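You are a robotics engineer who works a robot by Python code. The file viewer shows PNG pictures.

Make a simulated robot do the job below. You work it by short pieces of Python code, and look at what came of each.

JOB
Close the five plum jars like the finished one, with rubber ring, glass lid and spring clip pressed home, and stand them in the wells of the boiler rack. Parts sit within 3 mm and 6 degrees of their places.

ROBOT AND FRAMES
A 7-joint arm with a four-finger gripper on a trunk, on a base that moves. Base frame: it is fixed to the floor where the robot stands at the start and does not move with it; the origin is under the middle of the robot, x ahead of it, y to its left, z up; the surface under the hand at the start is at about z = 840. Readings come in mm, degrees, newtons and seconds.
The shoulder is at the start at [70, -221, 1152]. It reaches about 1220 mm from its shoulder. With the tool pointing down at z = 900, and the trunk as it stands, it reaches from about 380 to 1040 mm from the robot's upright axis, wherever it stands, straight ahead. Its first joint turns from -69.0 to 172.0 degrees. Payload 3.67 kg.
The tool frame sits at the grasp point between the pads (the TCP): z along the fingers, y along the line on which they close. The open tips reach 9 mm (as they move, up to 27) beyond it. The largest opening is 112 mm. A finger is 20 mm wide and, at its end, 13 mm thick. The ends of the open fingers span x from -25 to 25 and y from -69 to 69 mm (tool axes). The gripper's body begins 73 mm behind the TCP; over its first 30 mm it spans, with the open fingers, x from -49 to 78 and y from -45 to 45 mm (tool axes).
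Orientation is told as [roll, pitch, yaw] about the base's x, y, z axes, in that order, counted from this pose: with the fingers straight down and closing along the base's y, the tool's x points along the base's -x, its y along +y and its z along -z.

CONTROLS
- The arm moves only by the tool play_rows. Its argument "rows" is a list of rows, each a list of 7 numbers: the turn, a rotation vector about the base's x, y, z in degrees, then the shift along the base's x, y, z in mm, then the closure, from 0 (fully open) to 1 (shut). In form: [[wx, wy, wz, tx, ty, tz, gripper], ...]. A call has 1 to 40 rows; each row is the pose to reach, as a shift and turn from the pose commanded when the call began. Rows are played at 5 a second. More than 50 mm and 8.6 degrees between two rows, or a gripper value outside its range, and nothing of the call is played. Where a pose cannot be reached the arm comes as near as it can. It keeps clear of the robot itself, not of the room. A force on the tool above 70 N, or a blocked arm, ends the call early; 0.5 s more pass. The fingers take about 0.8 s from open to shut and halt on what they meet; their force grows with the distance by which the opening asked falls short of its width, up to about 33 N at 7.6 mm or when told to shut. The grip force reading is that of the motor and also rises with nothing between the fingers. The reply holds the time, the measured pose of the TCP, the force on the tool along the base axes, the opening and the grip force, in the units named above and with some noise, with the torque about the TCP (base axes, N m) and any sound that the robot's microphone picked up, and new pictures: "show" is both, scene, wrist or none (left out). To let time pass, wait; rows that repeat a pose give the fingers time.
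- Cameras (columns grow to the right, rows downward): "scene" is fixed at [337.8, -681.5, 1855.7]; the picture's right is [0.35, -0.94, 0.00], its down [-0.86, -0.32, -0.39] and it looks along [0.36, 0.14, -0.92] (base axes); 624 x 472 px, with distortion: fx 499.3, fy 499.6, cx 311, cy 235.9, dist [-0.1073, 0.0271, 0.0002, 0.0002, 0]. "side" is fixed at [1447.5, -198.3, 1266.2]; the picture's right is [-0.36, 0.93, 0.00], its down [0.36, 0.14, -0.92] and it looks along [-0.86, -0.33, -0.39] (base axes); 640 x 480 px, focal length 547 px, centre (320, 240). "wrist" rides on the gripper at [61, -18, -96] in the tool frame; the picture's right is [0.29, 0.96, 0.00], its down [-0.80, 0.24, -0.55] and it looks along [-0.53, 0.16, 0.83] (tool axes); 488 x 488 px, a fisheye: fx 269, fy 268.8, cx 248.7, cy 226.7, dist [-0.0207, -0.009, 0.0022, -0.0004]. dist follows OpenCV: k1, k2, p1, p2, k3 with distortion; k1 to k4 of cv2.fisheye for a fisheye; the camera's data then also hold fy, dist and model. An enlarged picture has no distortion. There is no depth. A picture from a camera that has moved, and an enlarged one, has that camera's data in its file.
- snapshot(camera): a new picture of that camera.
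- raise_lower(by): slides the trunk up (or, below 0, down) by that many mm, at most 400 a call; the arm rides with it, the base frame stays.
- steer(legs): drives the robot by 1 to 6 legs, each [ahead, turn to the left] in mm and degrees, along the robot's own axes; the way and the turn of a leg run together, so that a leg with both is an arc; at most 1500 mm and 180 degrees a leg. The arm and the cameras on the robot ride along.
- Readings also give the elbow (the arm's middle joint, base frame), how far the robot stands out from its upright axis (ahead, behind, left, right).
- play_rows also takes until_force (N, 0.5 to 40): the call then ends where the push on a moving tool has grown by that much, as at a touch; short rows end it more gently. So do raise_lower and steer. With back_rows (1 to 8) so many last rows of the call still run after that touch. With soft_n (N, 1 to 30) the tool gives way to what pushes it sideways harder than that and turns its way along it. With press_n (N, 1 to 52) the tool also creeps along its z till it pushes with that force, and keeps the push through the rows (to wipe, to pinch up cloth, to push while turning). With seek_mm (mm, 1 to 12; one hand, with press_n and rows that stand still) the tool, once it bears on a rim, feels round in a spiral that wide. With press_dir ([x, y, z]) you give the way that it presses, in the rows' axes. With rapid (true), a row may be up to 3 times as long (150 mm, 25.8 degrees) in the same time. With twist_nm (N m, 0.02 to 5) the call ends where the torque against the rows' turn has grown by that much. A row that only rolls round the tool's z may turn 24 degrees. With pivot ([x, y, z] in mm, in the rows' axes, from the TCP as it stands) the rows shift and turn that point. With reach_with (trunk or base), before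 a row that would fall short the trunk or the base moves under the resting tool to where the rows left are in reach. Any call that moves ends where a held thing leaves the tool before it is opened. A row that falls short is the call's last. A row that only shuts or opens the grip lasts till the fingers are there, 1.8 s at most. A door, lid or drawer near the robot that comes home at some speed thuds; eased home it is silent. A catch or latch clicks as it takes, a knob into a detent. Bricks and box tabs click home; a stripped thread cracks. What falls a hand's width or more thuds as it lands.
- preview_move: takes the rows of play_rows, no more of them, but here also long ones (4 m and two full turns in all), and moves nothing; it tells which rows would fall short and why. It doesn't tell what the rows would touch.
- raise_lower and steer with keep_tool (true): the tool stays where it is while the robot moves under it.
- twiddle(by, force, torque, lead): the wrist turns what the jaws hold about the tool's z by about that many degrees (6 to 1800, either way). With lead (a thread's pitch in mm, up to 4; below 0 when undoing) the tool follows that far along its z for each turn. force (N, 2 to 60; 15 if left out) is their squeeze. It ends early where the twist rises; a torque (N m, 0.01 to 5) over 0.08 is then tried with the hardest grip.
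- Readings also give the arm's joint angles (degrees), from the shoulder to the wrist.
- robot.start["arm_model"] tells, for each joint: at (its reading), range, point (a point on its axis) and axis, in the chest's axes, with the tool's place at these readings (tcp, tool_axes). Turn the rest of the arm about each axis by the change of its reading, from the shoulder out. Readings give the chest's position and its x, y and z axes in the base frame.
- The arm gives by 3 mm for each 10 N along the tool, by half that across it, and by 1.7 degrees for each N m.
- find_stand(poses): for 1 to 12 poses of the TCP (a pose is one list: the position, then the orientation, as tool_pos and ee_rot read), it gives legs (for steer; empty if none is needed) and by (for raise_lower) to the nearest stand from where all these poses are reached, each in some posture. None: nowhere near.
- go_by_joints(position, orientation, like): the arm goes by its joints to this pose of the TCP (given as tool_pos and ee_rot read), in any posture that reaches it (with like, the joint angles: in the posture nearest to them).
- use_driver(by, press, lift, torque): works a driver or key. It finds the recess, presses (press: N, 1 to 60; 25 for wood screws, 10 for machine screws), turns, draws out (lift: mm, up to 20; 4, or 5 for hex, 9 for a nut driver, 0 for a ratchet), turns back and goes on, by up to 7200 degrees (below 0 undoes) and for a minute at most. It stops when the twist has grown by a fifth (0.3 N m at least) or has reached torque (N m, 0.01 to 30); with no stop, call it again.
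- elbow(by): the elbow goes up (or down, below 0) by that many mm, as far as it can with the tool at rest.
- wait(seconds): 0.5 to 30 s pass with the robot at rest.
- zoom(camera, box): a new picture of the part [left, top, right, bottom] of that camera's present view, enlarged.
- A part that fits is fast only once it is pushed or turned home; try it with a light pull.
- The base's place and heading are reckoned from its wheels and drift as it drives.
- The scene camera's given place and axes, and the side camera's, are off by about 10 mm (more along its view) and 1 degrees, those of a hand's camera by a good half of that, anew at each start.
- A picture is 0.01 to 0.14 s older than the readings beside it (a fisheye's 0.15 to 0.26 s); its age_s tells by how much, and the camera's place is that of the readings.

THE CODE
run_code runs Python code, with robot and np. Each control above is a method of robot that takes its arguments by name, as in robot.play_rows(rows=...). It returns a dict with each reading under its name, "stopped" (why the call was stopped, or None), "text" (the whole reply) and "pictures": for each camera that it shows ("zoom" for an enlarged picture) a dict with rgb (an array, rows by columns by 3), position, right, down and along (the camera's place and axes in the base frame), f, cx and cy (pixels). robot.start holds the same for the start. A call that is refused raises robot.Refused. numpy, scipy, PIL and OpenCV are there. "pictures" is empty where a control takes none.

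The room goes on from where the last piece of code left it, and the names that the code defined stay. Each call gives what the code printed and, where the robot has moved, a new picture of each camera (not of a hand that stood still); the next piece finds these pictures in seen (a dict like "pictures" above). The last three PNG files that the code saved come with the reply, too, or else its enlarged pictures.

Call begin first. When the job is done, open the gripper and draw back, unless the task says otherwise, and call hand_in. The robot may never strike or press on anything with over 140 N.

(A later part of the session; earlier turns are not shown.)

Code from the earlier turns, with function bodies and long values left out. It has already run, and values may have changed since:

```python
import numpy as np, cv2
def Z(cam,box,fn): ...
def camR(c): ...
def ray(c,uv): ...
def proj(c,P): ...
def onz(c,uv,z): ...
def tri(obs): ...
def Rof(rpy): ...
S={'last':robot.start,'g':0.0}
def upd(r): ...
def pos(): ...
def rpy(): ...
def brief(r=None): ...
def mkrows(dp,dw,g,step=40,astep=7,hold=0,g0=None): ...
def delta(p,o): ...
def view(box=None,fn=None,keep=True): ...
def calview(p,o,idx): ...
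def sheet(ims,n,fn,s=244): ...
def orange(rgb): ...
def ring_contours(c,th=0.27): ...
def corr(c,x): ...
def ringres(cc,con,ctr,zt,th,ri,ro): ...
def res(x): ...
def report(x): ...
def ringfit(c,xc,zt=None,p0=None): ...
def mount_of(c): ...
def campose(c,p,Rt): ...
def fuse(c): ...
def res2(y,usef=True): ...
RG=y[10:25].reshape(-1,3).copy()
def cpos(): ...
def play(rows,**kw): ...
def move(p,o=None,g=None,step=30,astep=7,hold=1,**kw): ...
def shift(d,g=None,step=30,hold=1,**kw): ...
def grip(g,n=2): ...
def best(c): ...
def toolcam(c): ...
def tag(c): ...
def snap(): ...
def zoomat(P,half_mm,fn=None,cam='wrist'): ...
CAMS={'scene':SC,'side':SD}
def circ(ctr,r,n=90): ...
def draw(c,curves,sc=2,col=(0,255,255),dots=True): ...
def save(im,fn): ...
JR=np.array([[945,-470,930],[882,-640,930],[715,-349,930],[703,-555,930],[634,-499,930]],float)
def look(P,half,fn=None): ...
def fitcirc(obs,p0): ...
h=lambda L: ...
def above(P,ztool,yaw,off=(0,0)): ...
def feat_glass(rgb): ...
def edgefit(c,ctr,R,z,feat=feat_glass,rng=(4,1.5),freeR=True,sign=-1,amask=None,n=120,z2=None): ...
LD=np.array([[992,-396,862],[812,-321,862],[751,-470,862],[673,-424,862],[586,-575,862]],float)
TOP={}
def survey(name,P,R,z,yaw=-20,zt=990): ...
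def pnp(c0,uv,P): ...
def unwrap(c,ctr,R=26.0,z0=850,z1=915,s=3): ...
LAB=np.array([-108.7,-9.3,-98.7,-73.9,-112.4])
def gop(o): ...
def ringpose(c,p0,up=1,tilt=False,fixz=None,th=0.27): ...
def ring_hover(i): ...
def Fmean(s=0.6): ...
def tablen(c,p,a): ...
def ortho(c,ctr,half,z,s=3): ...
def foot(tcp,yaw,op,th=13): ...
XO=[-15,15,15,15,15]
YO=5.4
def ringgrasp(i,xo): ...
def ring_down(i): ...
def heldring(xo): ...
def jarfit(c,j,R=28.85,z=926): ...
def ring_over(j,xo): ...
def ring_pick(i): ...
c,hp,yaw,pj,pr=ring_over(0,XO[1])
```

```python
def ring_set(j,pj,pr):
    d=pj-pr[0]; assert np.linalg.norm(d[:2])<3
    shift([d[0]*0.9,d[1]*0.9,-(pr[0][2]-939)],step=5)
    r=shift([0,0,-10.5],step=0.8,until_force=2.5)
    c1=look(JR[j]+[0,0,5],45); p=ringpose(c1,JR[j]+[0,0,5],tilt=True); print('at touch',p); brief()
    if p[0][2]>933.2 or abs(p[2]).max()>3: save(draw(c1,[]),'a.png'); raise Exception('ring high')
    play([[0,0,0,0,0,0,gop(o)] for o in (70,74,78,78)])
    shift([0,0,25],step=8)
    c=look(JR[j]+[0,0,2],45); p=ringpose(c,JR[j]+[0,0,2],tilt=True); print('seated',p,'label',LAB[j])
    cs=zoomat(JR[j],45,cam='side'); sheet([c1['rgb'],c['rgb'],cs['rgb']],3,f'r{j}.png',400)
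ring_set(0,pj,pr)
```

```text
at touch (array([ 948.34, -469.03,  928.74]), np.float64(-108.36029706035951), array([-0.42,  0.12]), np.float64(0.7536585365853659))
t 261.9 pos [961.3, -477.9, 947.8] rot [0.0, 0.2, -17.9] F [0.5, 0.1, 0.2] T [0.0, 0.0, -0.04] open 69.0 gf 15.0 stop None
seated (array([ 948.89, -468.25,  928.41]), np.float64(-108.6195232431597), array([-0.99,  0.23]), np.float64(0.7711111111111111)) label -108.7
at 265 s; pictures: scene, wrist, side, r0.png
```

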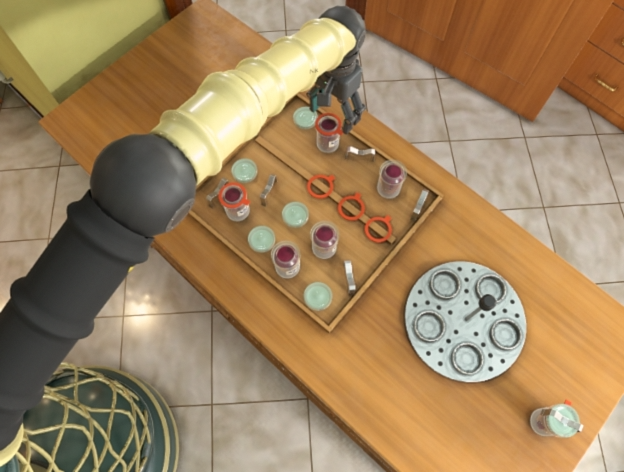

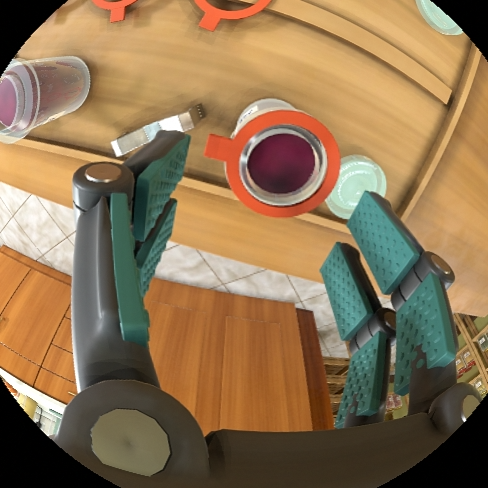

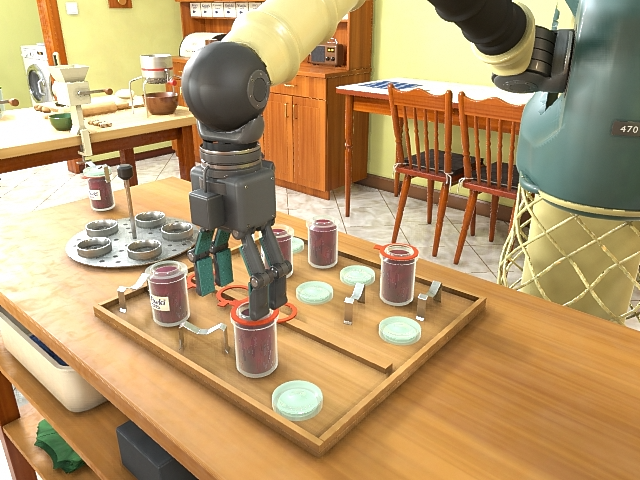

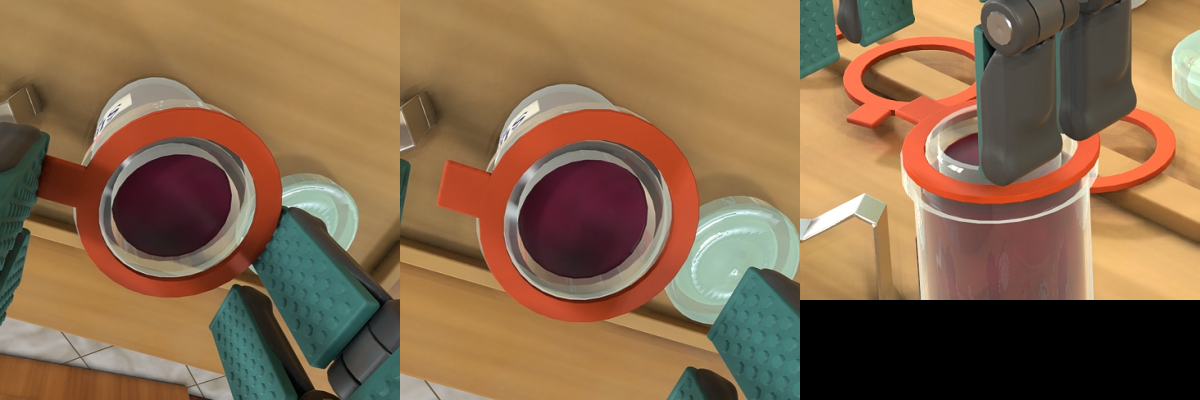

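```python
ring_pick(2)
c,hp,yaw,pj,pr=ring_over(4,XO[2])
ring_set(4,pj,pr)
```

```text
hover [14.49  5.89 37.36] -89.2 0.95
down [14.49  4.74 18.34] -89.1 0.96
t 278.3 pos [844.1, -485.6, 876.4] rot [0.0, -0.1, 61.2] F [0.1, -0.9, 0.1] T [0.0, 0.06, 0.04] open 68.9 gf 12.6 stop None
held [13.96  5.31 17.93] -89.6 [ 0.25 -0.18] 0.96
jar top view [ 634.56 -498.97  926.  ] [0.13 1.63 0.  ] 1.0
jar [ 633.81 -499.47  926.  ] 0.7361111111111112 ring (array([ 634.19, -499.52,  947.74]), np.float64(-112.41983643662566), array([0., 0.]), np.float64(0.8617021276595744))
STOPPED: stopped in row 11: the force on the tool changed by as much as was asked; the commanded pose now lies on the row's line, as far along as the tool got
at touch (array([ 634.16, -500.45,  931.34]), np.float64(-112.41445405054176), array([-0.3 ,  0.14]), np.float64(0.8571428571428571))
t 291.6 pos [645.2, -510.2, 948.8] rot [0.2, 0.0, -22.0] F [-0.4, 0.2, 0.7] T [-0.01, -0.04, -0.02] open 68.9 gf 12.1 stop None
seated (array([ 633.77, -499.26,  928.22]), np.float64(-112.54243971341106), array([-0.26,  0.56]), np.float64(0.7752808988764045)) label -112.4
at 294 s; pictures: scene, wrist, side, r4.png
```

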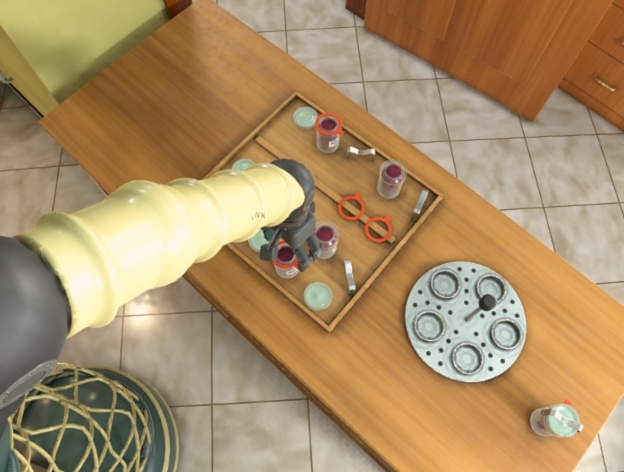

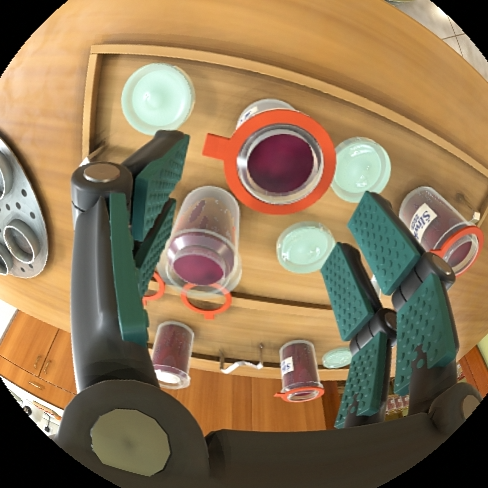

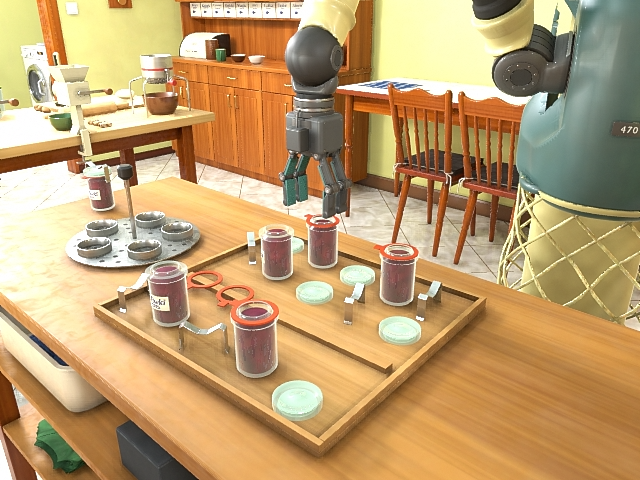

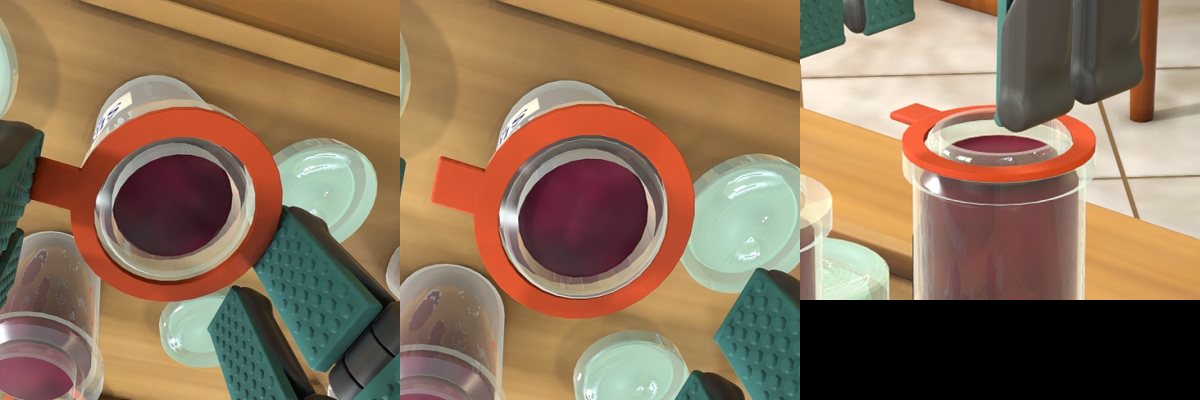

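```python
ring_pick(3)
c,hp,yaw,pj,pr=ring_over(3,XO[3])
ring_set(3,pj,pr)
```

```text
hover [14.26  5.94 38.53] -89.2 0.95
down [14.24  5.06 17.89] -89.0 0.94
t 307.1 pos [815.6, -564.1, 875.7] rot [-0.2, 0.2, 85.2] F [-0.7, -0.1, 0.3] T [0.03, 0.01, 0.02] open 68.7 gf 15.3 stop None
held [14.38  5.26 17.7 ] -89.1 [ 0.21 -0.19] 0.91
jar top view [ 702.89 -556.5   926.  ] [ 0.73 -1.2   0.  ] 1.0
jar [ 702.49 -555.45  926.  ] 0.6142857142857143 ring (array([ 701.85, -556.36,  947.91]), np.float64(-73.89948658370588), array([0., 0.]), np.float64(0.868632707774799))
STOPPED: stopped in row 12: the force on the tool changed by as much as was asked; the commanded pose now lies on the row's line, as far along as the tool got
at touch (array([ 701.81, -555.08,  932.24]), np.float64(-74.07525198413154), array([-0.01,  0.26]), np.float64(0.8663484486873508))
t 319.6 pos [716.6, -555.3, 949.8] rot [0.0, 0.0, 17.1] F [-0.2, -0.3, 0.1] T [0.01, -0.01, -0.05] open 68.7 gf 14.8 stop None
seated (array([ 702.65, -555.65,  928.41]), np.float64(-73.70702944341421), array([0.27, 0.05]), np.float64(0.8095238095238095)) label -73.9
at 322 s; pictures: scene, wrist, side, r3.png
```

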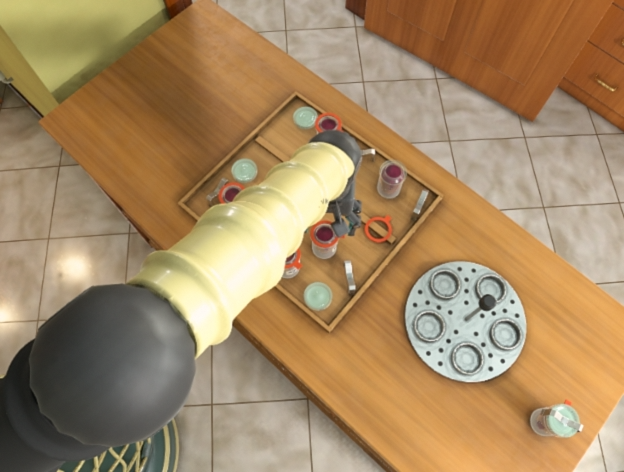

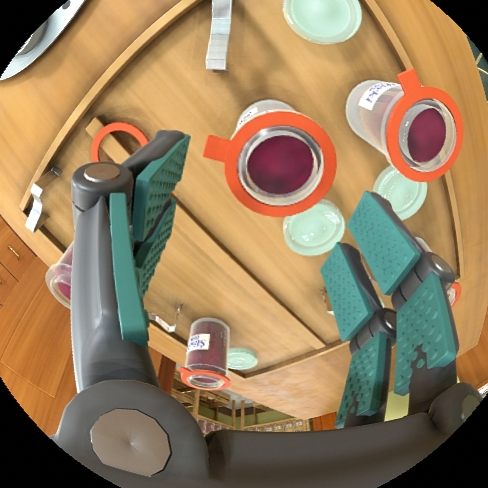

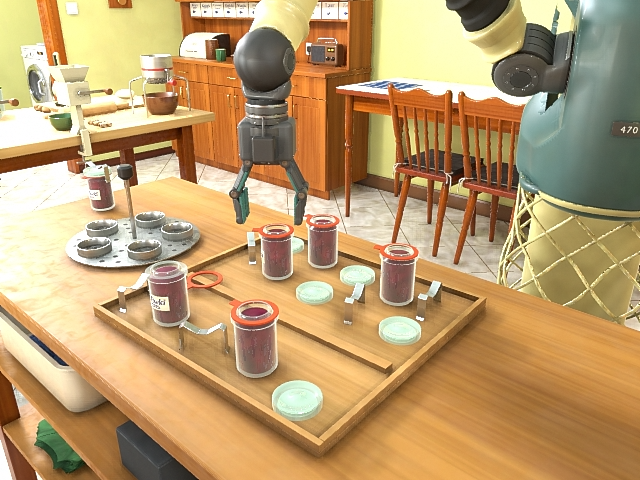

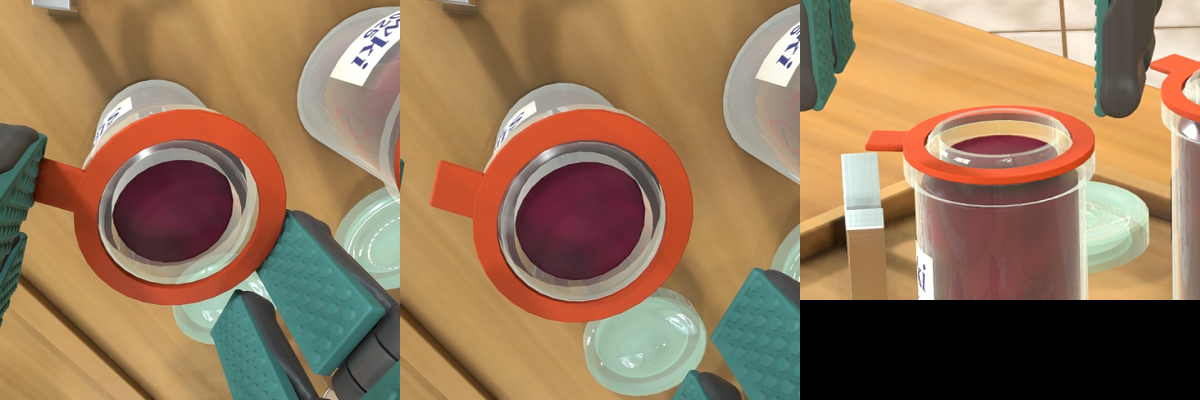

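```python
ring_pick(4)
c,hp,yaw,pj,pr=ring_over(1,XO[4])
ring_set(1,pj,pr); print(S['last']['chest axes'])
```

```text
hover [13.61  6.31 39.01] -89.2 0.95
down [15.    5.44 17.55] -89.1 0.93
t 334.0 pos [791.1, -636.1, 876.0] rot [0.1, -0.1, 71.1] F [-0.3, 0.1, -0.2] T [0.01, 0.04, -0.03] open 69.1 gf 14.3 stop None
held [15.24  5.36 17.45] -89.3 [ 0.44 -0.14] 0.96
jar top view [ 889.3  -639.61  926.  ] [ 0.15 -0.27  0.  ] 1.0
jar [ 888.93 -638.84  926.  ] 0.7222222222222222 ring (array([ 889.37, -638.84,  946.99]), np.float64(-9.401072227033774), array([0., 0.]), np.float64(0.9567567567567568))
STOPPED: stopped in row 12: the force on the tool changed by as much as was asked; the commanded pose now lies on the row's line, as far along as the tool got
at touch (array([ 888.39, -640.19,  932.43]), np.float64(-9.411484845543834), array([ 0.07, -0.24]), np.float64(0.9401913875598086))
t 345.7 pos [895.5, -625.8, 949.7] rot [-0.1, -0.1, 81.5] F [-0.4, -0.2, -0.5] T [0.05, 0.0, 0.0] open 69.1 gf 14.8 stop None
seated (array([ 889.6 , -639.32,  929.13]), np.float64(-9.150883878243718), array([ 0.16, -0.16]), np.float64(0.7873303167420814)) label -9.3
[[1.0, 0.0, -0.0003], [0.0, 1.0, 0.0008], [0.0003, -0.0008, 1.0]]
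at 349 s; pictures: scene, wrist, side, r1.png
```

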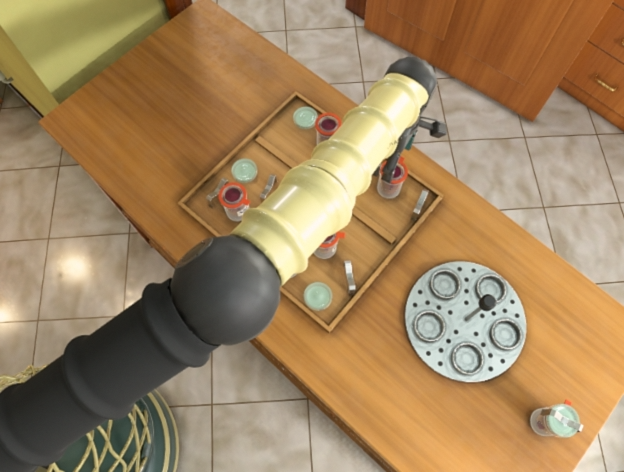

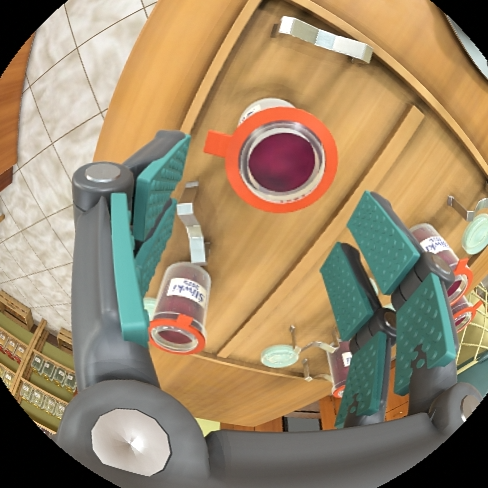

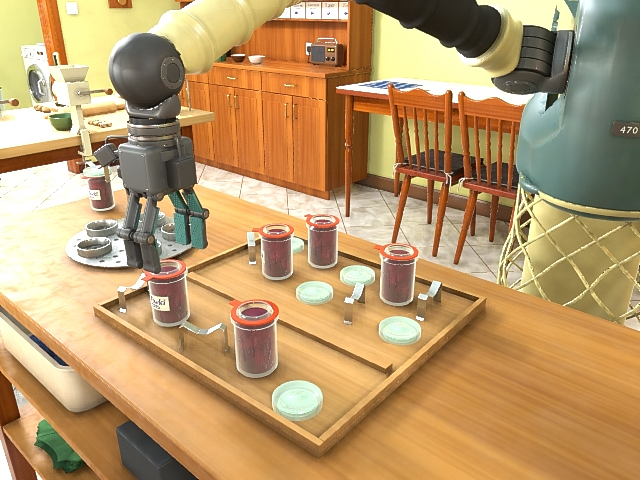

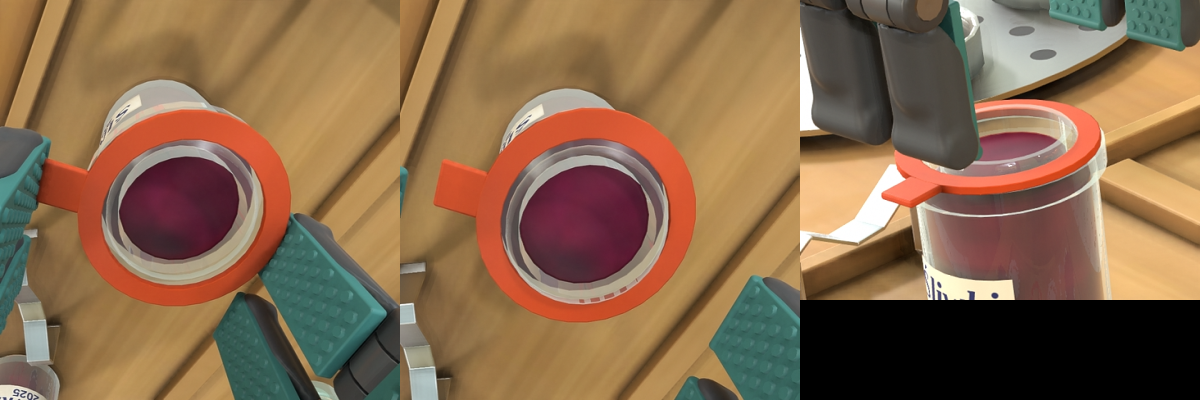

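```python
TR=np.array([[1046,-351.5],[907.5,-747.5],[552.5,-627.5],[691,-231.5]])
CL=[np.array(v,float) for v in ([[926,-522],[941,-582.5]],[[832.5,-712.5],[893,-716]],[[747,-395],[810,-392]],[[701,-287],[760,-297]],[[625,-643],[680,-615]])]
def segd(P,a,b):
    t=np.clip((P-a)@(b-a)/((b-a)@(b-a)),0,1); return np.linalg.norm(P-a-np.outer(t,b-a),axis=1)
def clearance(t,yaw,op,lids=(),clips=(),jars=range(5),rim=True):
    Rt=Rof([0,0,yaw])[:2,:2]
    def pts(y0,y1): return np.array([[x_,s*y_] for x_ in np.linspace(-26,26,14) for y_ in np.linspace(y0,y1,8) for s in (-1,1)])@Rt.T+t[:2]
    tip=pts(op/2,op/2+13); kn=pts(op/2,op/2+17); al=pts(0,op/2+17); out={}
    for j in jars:
        u=np.array([np.cos(np.radians(LAB[j])),np.sin(np.radians(LAB[j]))])
        out['J%d'%j]=min(np.linalg.norm(al-JR[j][:2],axis=1).min()-29,segd(al,JR[j][:2],JR[j][:2]+36*u).min()-7)
    for l in lids: out['L%d'%l]=np.linalg.norm(tip-LD[l][:2],axis=1).min()-29
    for k in clips: out['C%d'%k]=segd(kn,*CL[k]).min()-8
    if rim: 
        out['rim']=min(((tip-TR[k])@(np.array([[0,1],[-1,0]])@(TR[(k+1)%4]-TR[k]))/np.linalg.norm(TR[(k+1)%4]-TR[k])).min() for k in range(4))
        out['strip']=segd(tip,np.array([898.5,-313.]),np.array([769,-688.])).min()-8
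    k=min(out,key=out.get); return out[k],k
for l in range(5):
    print(l,[(yw,*(lambda r:(round(r[0]),r[1]))(clearance(LD[l],yw,66,[m for m in range(5) if m!=l],range(5)))) for yw in range(-100,81,10)])
```

```text
0 [(-100, -16, 'rim'), (-90, -18, 'rim'), (-80, -19, 'rim'), (-70, -18, 'rim'), (-60, -16, 'rim'), (-50, -12, 'rim'), (-40, -7, 'rim'), (-30, 0, 'rim'), (-20, 7, 'rim'), (-10, 1, 'rim'), (0, -6, 'rim'), (10, -11, 'rim'), (20, -15, 'rim'), (30, -18, 'rim'), (40, -19, 'rim'), (50, -18, 'rim'), (60, -16, 'rim'), (70, -13, 'rim'), (80, -16, 'rim')]
1 [(-100, -5, 'C3'), (-90, -7, 'C3'), (-80, -4, 'C3'), (-70, -5, 'rim'), (-60, -7, 'rim'), (-50, -9, 'rim'), (-40, -8, 'rim'), (-30, -6, 'rim'), (-20, -2, 'rim'), (-10, -5, 'rim'), (0, -8, 'rim'), (10, -9, 'rim'), (20, -8, 'rim'), (30, -6, 'rim'), (40, -8, 'C3'), (50, -6, 'C3'), (60, -4, 'C3'), (70, -4, 'C3'), (80, -5, 'C3')]
2 [(-100, 12, 'L3'), (-90, 10, 'L3'), (-80, 12, 'L3'), (-70, 17, 'L3'), (-60, 14, 'J3'), (-50, 14, 'J3'), (-40, 12, 'C2'), (-30, 10, 'C2'), (-20, 11, 'C2'), (-10, 15, 'C2'), (0, 14, 'J3'), (10, 14, 'C2'), (20, 11, 'C2'), (30, 10, 'L3'), (40, 11, 'L3'), (50, 15, 'L3'), (60, 17, 'L3'), (70, 15, 'L3'), (80, 12, 'L3')]
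3 [(-100, -5, 'rim'), (-90, -7, 'rim'), (-80, -8, 'rim'), (-70, -8, 'rim'), (-60, -5, 'rim'), (-50, -1, 'J2'), (-40, -1, 'J2'), (-30, -2, 'J2'), (-20, -6, 'J2'), (-10, -2, 'J2'), (0, -1, 'J4'), (10, -1, 'rim'), (20, -5, 'rim'), (30, -7, 'rim'), (40, -8, 'rim'), (50, -8, 'rim'), (60, -6, 'rim'), (70, -2, 'rim'), (80, -5, 'rim')]
4 [(-100, -23, 'rim'), (-90, -25, 'rim'), (-80, -26, 'rim'), (-70, -26, 'rim'), (-60, -23, 'rim'), (-50, -19, 'rim'), (-40, -14, 'rim'), (-30, -8, 'rim'), (-20, -3, 'J4'), (-10, -7, 'rim'), (0, -13, 'rim'), (10, -19, 'rim'), (20, -23, 'rim'), (30, -25, 'rim'), (40, -26, 'rim'), (50, -26, 'rim'), (60, -23, 'rim'), (70, -20, 'rim'), (80, -23, 'rim')]
at 349 s; pictures: none, as the robot has not moved
```

```python
move([880,-600,1000],30,g=0); 
CV={}
for k in (1,0,2,3,4):
    m=np.r_[CL[k].mean(0),880]
    move(above(m,1000,-20,off=(-8,3)),-20); a=look(m,52); w=snap()
    CV[k]=(a,w)
for k,fn in ((3,'a.png'),(4,'b.png')): save(draw(CV[k][1],[],sc=2),fn)
sheet([CV[k][0]['rgb'] for k in range(5)],3,'c.png',488)
```

```text
at 364 s; pictures: scene, wrist, side, a.png, b.png, c.png
```

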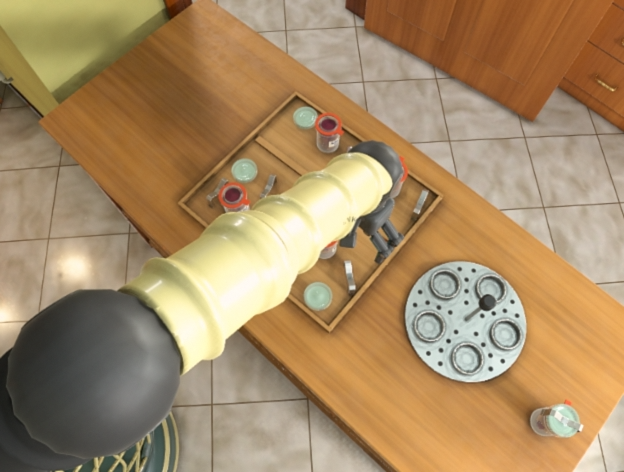

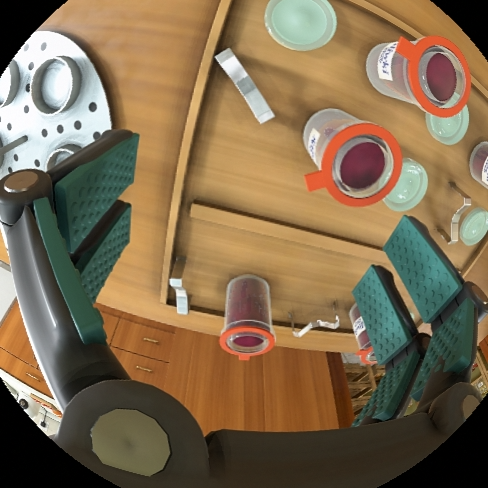

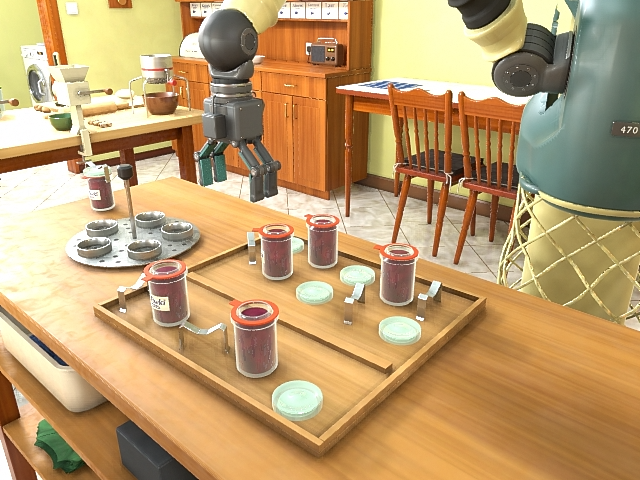

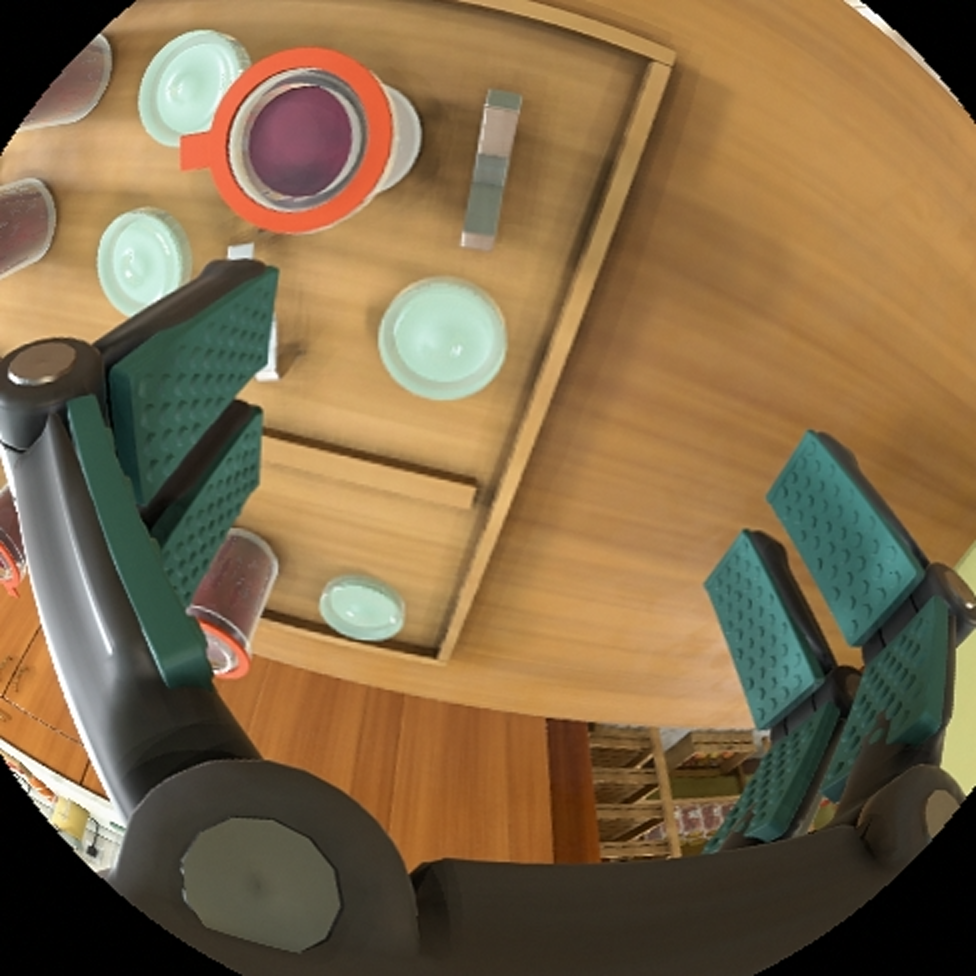

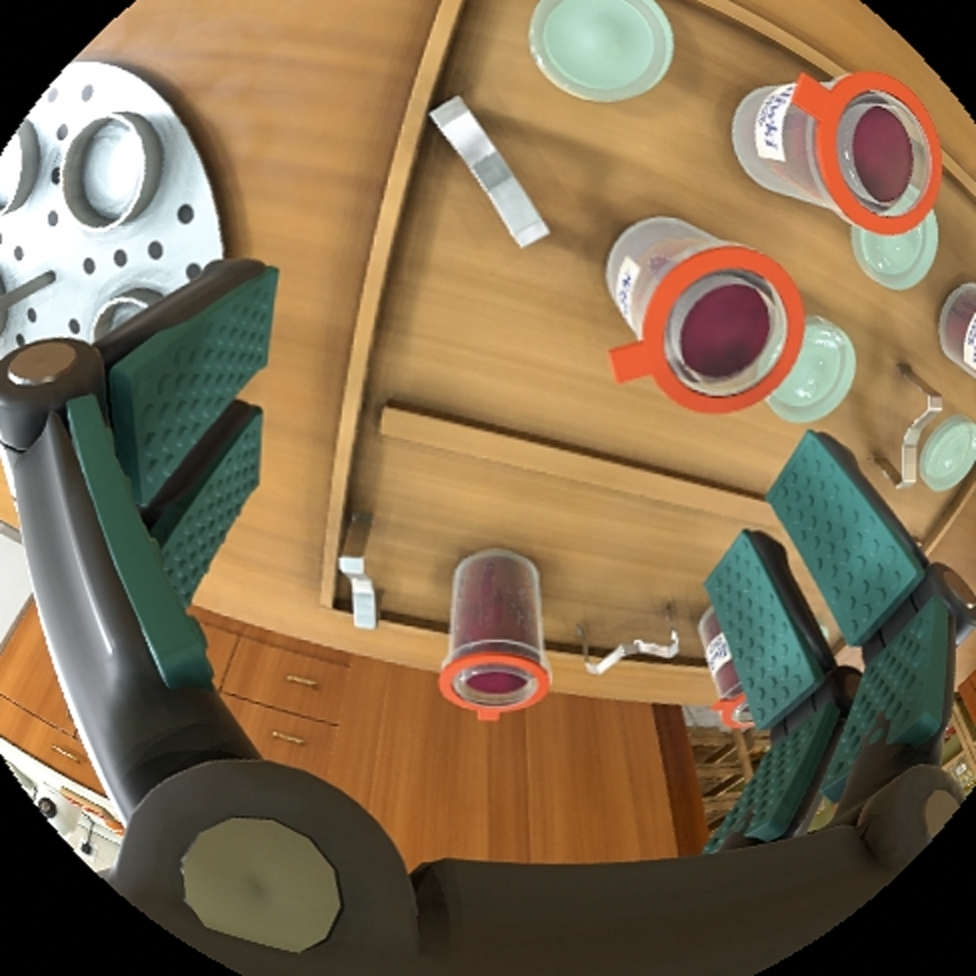

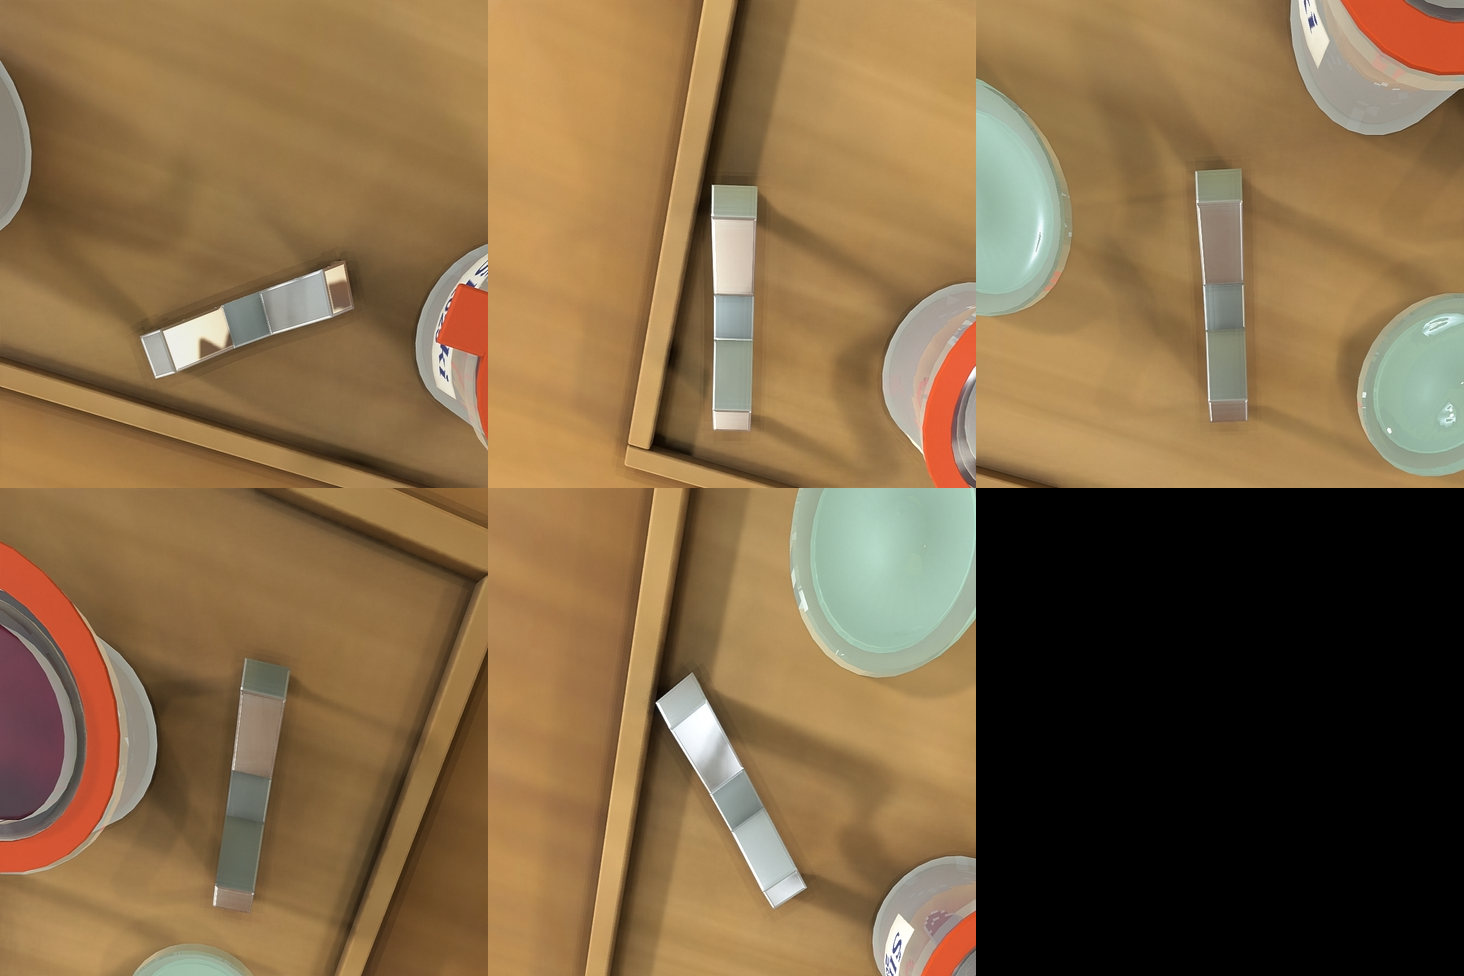

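```python
P,e=tri([(CV[1][0],(138,465)),(CV[4][1],h((320,605)))]); print('corner outer',P,e)
P,e=tri([(CV[3][1],h((447,662))),(CAMS['side'],(320,445))]); print('corner L0 outer',P,e)
P,e=tri([(CV[3][1],h((676,52))),(CAMS['side'],(486.5,297))]); print('corner C3 outer',P,e)
P,e=tri([(CV[2][0],(220,171)),(CV[4][1],h((941,397)))]); print('C2 legtop',P,e)
for z in (858,861): print(z,onz(CV[1][0],[(163,448),(249,0)],z),onz(CV[3][1],h([(651,62),(438,652)]),z),onz(CV[4][0],[(199,0),(127,487)],z),onz(TOP['L4'],[(20*488/300,57*488/300),(299*488/300,165*488/300)],z))
CC={0:[(140,335),(157,378),(354,306),(346,260)],1:[(224,185),(269,186),(262,429),(225,430)],2:[(220,171),(265,169),(271,420),(233,422)],3:[(245,170),(290,178),(251,423),(213,418)],4:[(168,215),(205,185),(319,399),(286,420)]}
CP={}
for k,v in CC.items():
    Q=onz(CV[k][0],v,884); a=Q[:2].mean(0); b=Q[2:].mean(0); CL[k]=np.array([a[:2],b[:2]])
    CP[k]=((a+b)/2,np.degrees(np.arctan2(*(b-a)[[1,0]])))
    print(k,CP[k],np.linalg.norm(a-b),np.linalg.norm(Q[0]-Q[1]),np.linalg.norm(Q[2]-Q[3]))
save(draw(TOP['L4'],[]),'a.png')
```

```text
corner outer [ 915.43 -761.06  849.38] [1.26 1.26]
corner L0 outer [1052.69 -343.71  855.25] [1.55 1.55]
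corner C3 outer [ 679.88 -216.47  860.92] [0.14 0.14]
C2 legtop [ 748.18 -397.52  887.49] [2.38 2.38]
858 [[ 908.   -747.95  858.  ]
 [ 797.13 -710.31  858.  ]] [[ 685.31 -226.52  858.  ]
 [1035.05 -346.39  858.  ]] [[ 586.5  -638.97  858.  ]
 [ 710.85 -678.52  858.  ]] [[ 547.44 -619.89  858.  ]
 [ 584.57 -514.35  858.  ]]
861 [[ 907.29 -747.44  861.  ]
 [ 797.91 -710.3   861.  ]] [[ 685.81 -227.36  861.  ]
 [1030.85 -345.62  861.  ]] [[ 587.29 -638.8   861.  ]
 [ 709.95 -677.82  861.  ]] [[ 547.99 -619.24  861.  ]
 [ 584.59 -515.2   861.  ]]
0 (array([ 939.15, -552.44,  884.  ]), np.float64(104.82656968516334)) 60.672968321198226 12.003425238649942 11.250556151145195
1 (array([ 867.29, -715.06,  884.  ]), np.float64(-4.3079231408064365)) 60.427746223765865 11.682618310234602 11.683244166307748
2 (array([ 780.34, -393.32,  884.  ]), np.float64(-0.6124127147768029)) 60.64491513969225 11.486721841397065 11.83906332565869
3 (array([ 732.5 , -291.98,  884.  ]), np.float64(-12.575323407684621)) 60.58786609410082 11.632451842365967 11.852832914209717
4 (array([ 655.48, -629.47,  884.  ]), np.float64(29.656122116356492)) 60.62322181885931 11.810791819589744 11.617894821559167
at 364 s; pictures: a.png
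```

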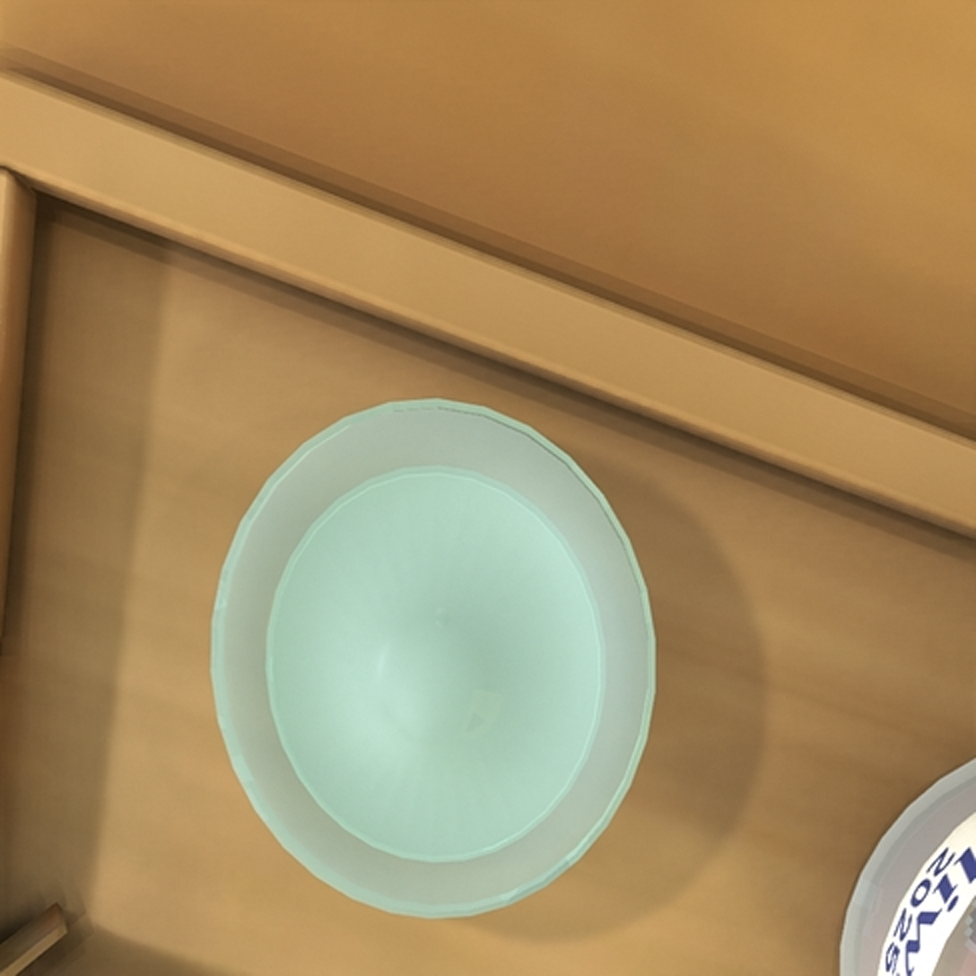

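```python
TR=np.array([[1042.8,-348.6],[907.4,-747.5],[550.4,-626.3],[685.8,-227.4]])
print(onz(TOP['L4'],h([(35,190)]),861))
def clearance(t,yaw,op,lids=(),clips=(),jars=range(5),rim=True,full=False):
    Rt=Rof([0,0,yaw])[:2,:2]
    def pts(y0,y1,xw=25): return np.array([[x_,s*y_] for x_ in np.linspace(-xw,xw,21) for y_ in np.linspace(y0,y1,10) for s in (-1,1)])@Rt.T+t[:2]
    tip=pts(op/2,op/2+13); kn=pts(op/2,op/2+16.5,25.5); al=pts(0,op/2+16.5,25.5); out={}
    for j in jars:
        u=np.array([np.cos(np.radians(LAB[j])),np.sin(np.radians(LAB[j]))])
        out['J%d'%j]=min(np.linalg.norm(al-JR[j][:2],axis=1).min()-29,segd(al,JR[j][:2],JR[j][:2]+35*u).min()-7)
    for l in lids: out['L%d'%l]=np.linalg.norm(tip-LD[l][:2],axis=1).min()-29
    for k in clips:
        m,a=CP[k]; Rc=Rof([0,0,a])[:2,:2]
        f=lambda P,L:np.linalg.norm(np.maximum(abs((P-m[:2])@Rc)-[L,6],0),axis=1).min()
        out['C%d'%k]=min(f(kn,31),f(tip,34))
    if rim: 
        out['rim']=min(((tip-TR[k])@(np.array([[0,1],[-1,0]])@(TR[(k+1)%4]-TR[k]))/np.linalg.norm(TR[(k+1)%4]-TR[k])).min() for k in range(4))
        out['strip']=segd(tip,np.array([898.5,-313.]),np.array([769,-688.])).min()-8
    if full: return {k:round(float(v),1) for k,v in out.items() if v<12}
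    k=min(out,key=out.get); return out[k],k
for l in range(5):
  for xo in (0,-8,8,-15,15):
    rs=[]
    for yw in range(-110,70,2):
        t=LD[l]-Rof([0,0,yw])@[xo,0,0]; rs.append((clearance(t,yw,63,[m for m in range(5) if m!=l],range(5))[0],yw))
    b=max(rs); t=LD[l]-Rof([0,0,b[1]])@[xo,0,0]
    print(l,xo,round(b[0],1),b[1],clearance(t,b[1],63,[m for m in range(5) if m!=l],range(5),full=True))
```

```text
[[ 548.16 -622.66  861.  ]]
0 0 4.8 -18 {'J0': 9.5, 'rim': 4.8}
0 -8 10.7 -22 {'J0': 10.7, 'rim': 10.9}
0 8 -3.2 -18 {'J0': 9.6, 'rim': -3.2}
0 -15 10.7 -22 {'J0': 10.7, 'rim': 11.9}
0 15 -10.2 -18 {'J0': 10.9, 'rim': -10.2}
1 0 2.3 -108 {'C3': 2.3}
1 -8 2.2 -110 {'C3': 2.2}
1 8 7.0 -74 {'C3': 8.1, 'rim': 7.0}
1 -15 2.3 -108 {'C3': 2.3, 'rim': 5.7}
1 15 13.7 -76 {}
2 0 19.3 -16 {}
2 -8 19.3 -16 {}
2 8 21.1 -36 {}
2 -15 19.3 -16 {}
2 15 22.3 -2 {}
3 0 4.2 -108 {'rim': 4.2}
3 -8 4.4 -10 {'J2': 6.1, 'J4': 4.4, 'rim': 9.6}
3 8 7.1 22 {'J2': 7.2, 'L2': 7.3, 'rim': 7.1}
3 -15 6.6 -18 {'J2': 6.6, 'J4': 6.8, 'rim': 8.4}
3 15 7.5 34 {'J2': 7.9, 'L2': 8.9, 'rim': 7.5}
4 0 0.7 -22 {'J4': 0.7, 'rim': 2.0}
4 -8 -4.1 -18 {'J4': 0.3, 'rim': -4.1}
4 8 0.8 -26 {'J4': 0.8, 'rim': 7.0}
4 -15 -11.1 -18 {'J4': 0.3, 'rim': -11.1}
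4 15 0.9 -28 {'J4': 0.9, 'C4': 11.0, 'rim': 6.2}
at 364 s; pictures: none, as the robot has not moved
```

```python
def feat_lid(rgb):
    a=cv2.GaussianBlur(rgb.astype(np.float32),(0,0),0.7)+1
    return np.minimum((a[...,2]+a[...,1]-2*a[...,0])/a.sum(2),0.0)
LZ=858.7; LH=10.3
def lidfit(c,p,z,yaw,rng=(3,1.2),feat=feat_glass,wide=55):
    am=lambda a:abs(np.cos(np.radians(a-yaw)))>np.cos(np.radians(wide))
    ctr,_,ql,n=edgefit(c,p,28.75,z,feat=feat,rng=rng,freeR=False,amask=am if wide<90 else None,z2=z-LH,n=180)
    return np.r_[ctr,z],ql
def lid_hover(l,yaw,xo=0,side=(0,0)):
    Rt=Rof([0,0,yaw]); LD[l][2]=LZ; t=LD[l]-Rt@[xo,0,0]
    p=cpos()
    if p[2]<990: move([p[0],p[1],1000])
    move([t[0]+side[0],t[1]+side[1],1000],yaw,g=gop(63.5))
    r=move([t[0]+side[0],t[1]+side[1],975],yaw); 
    r=move([t[0]+side[0],t[1]+side[1],893],yaw,step=5,until_force=4); assert not r['stopped']
    if np.any(side): r=move([t[0],t[1],893],yaw,step=2,until_force=4); assert not r['stopped']
    c=look(LD[l],52); p,ql=lidfit(c,LD[l],LZ,yaw); print('lid',p,p-LD[l],ql)
    return c,p
c,p=lid_hover(2,-16)
save(draw(c,[circ(p,28.75),circ(p-[0,0,LH],28.75)]),'a.png')
```

```text
lid [ 749.32 -469.71  858.7 ] [-1.08 -0.38  0.  ] 0.9545454545454546
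at 372 s; pictures: scene, wrist, side, a.png
```

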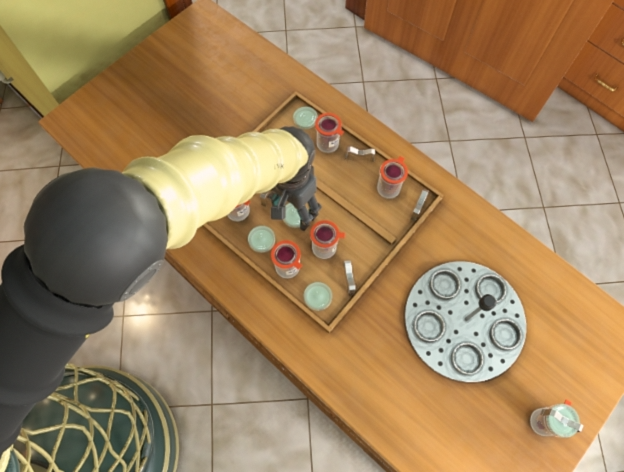

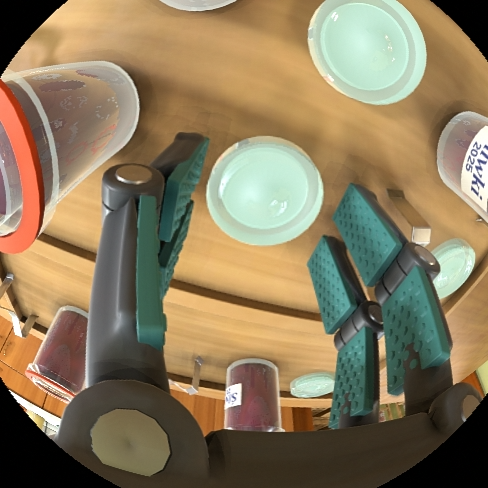

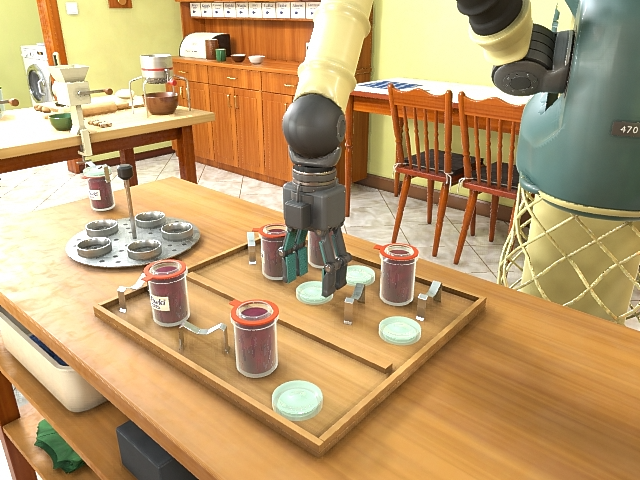

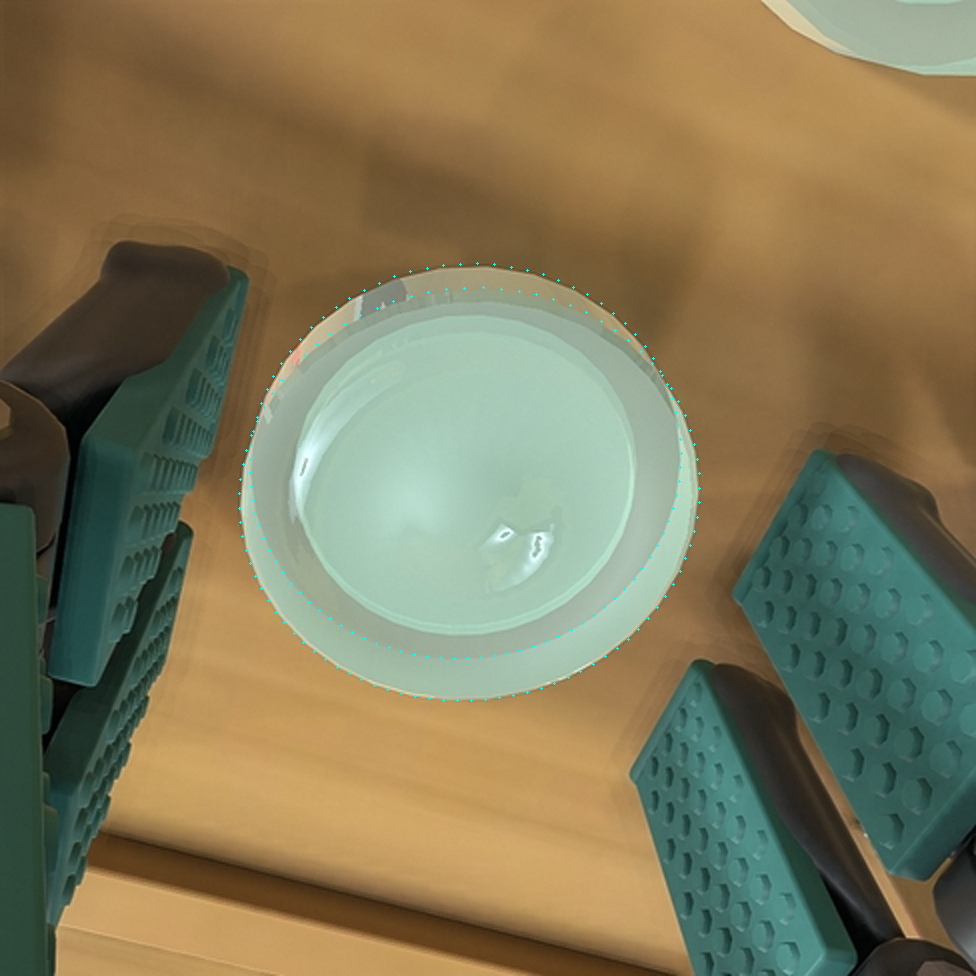

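```python
LZ=858.2
def lid_grab(l,p,yaw,xo=0):
    Rt=Rof([0,0,yaw]); t=0.7*p+0.3*LD[l]-Rt@[xo,0,0]
    r=move([t[0],t[1],879],yaw,step=2,until_force=3); assert not r['stopped']
    r=shift([0,0,-8],step=0.8,until_force=2.5); F=Fmean(); print('floor',pos(),F)
    assert pos()[2]<876
    shift([0,0,2.4+max(0,F[2])*0.3])
    play([[0,0,0,0,0,0,gop(o)] for o in (60,57,54,53,53,53)]); brief()
    assert S['last']['grip_force']>8
    c0=look(LD[l],52); p0,ql=lidfit(c0,p,LZ,yaw); 
    r=shift([0,0,12],step=4); assert not r['stopped']
    return c0,p0,ql
c0,p0,ql=lid_grab(2,p,-16)
def totool(c,P):
    """world point -> tool frame, through the camera of picture c"""
    tc=toolcam(c); return np.array(tc['position'])+(camR(c)@(np.array(P)-c['position']))@camR(tc)
print(p0,ql,totool(c0,p0))
c=look(LD[2]+[0,0,12],52); brief()
save(draw(c0,[circ(p0,28.75),circ(p0-[0,0,LH],28.75)]),'a.png'); cs=zoomat(LD[2]+[0,0,10],55,'b.png',cam='side')
```

```text
STOPPED: stopped in row 10: the force on the tool changed by as much as was asked; the commanded pose now lies on the row's line, as far along as the tool got
floor [ 749.7 -471.3  872.4] [ 0.13 -0.46  1.74]
t 379.2 pos [750.0, -469.7, 876.0] rot [0.2, -0.1, -16.2] F [0.4, -1.1, 0.7] T [0.02, 0.02, 0.01] open 56.2 gf 11.4 stop None
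[ 750.03 -470.23  858.2 ] 0.5181818181818182 [-0.33 -0.31 17.74]
t 381.2 pos [750.1, -470.7, 888.1] rot [0.2, 0.0, -16.2] F [-0.1, -1.1, -1.0] T [-0.03, -0.02, -0.01] open 56.2 gf 11.9 stop None
at 381 s; pictures: scene, wrist, side, a.png, b.png
```

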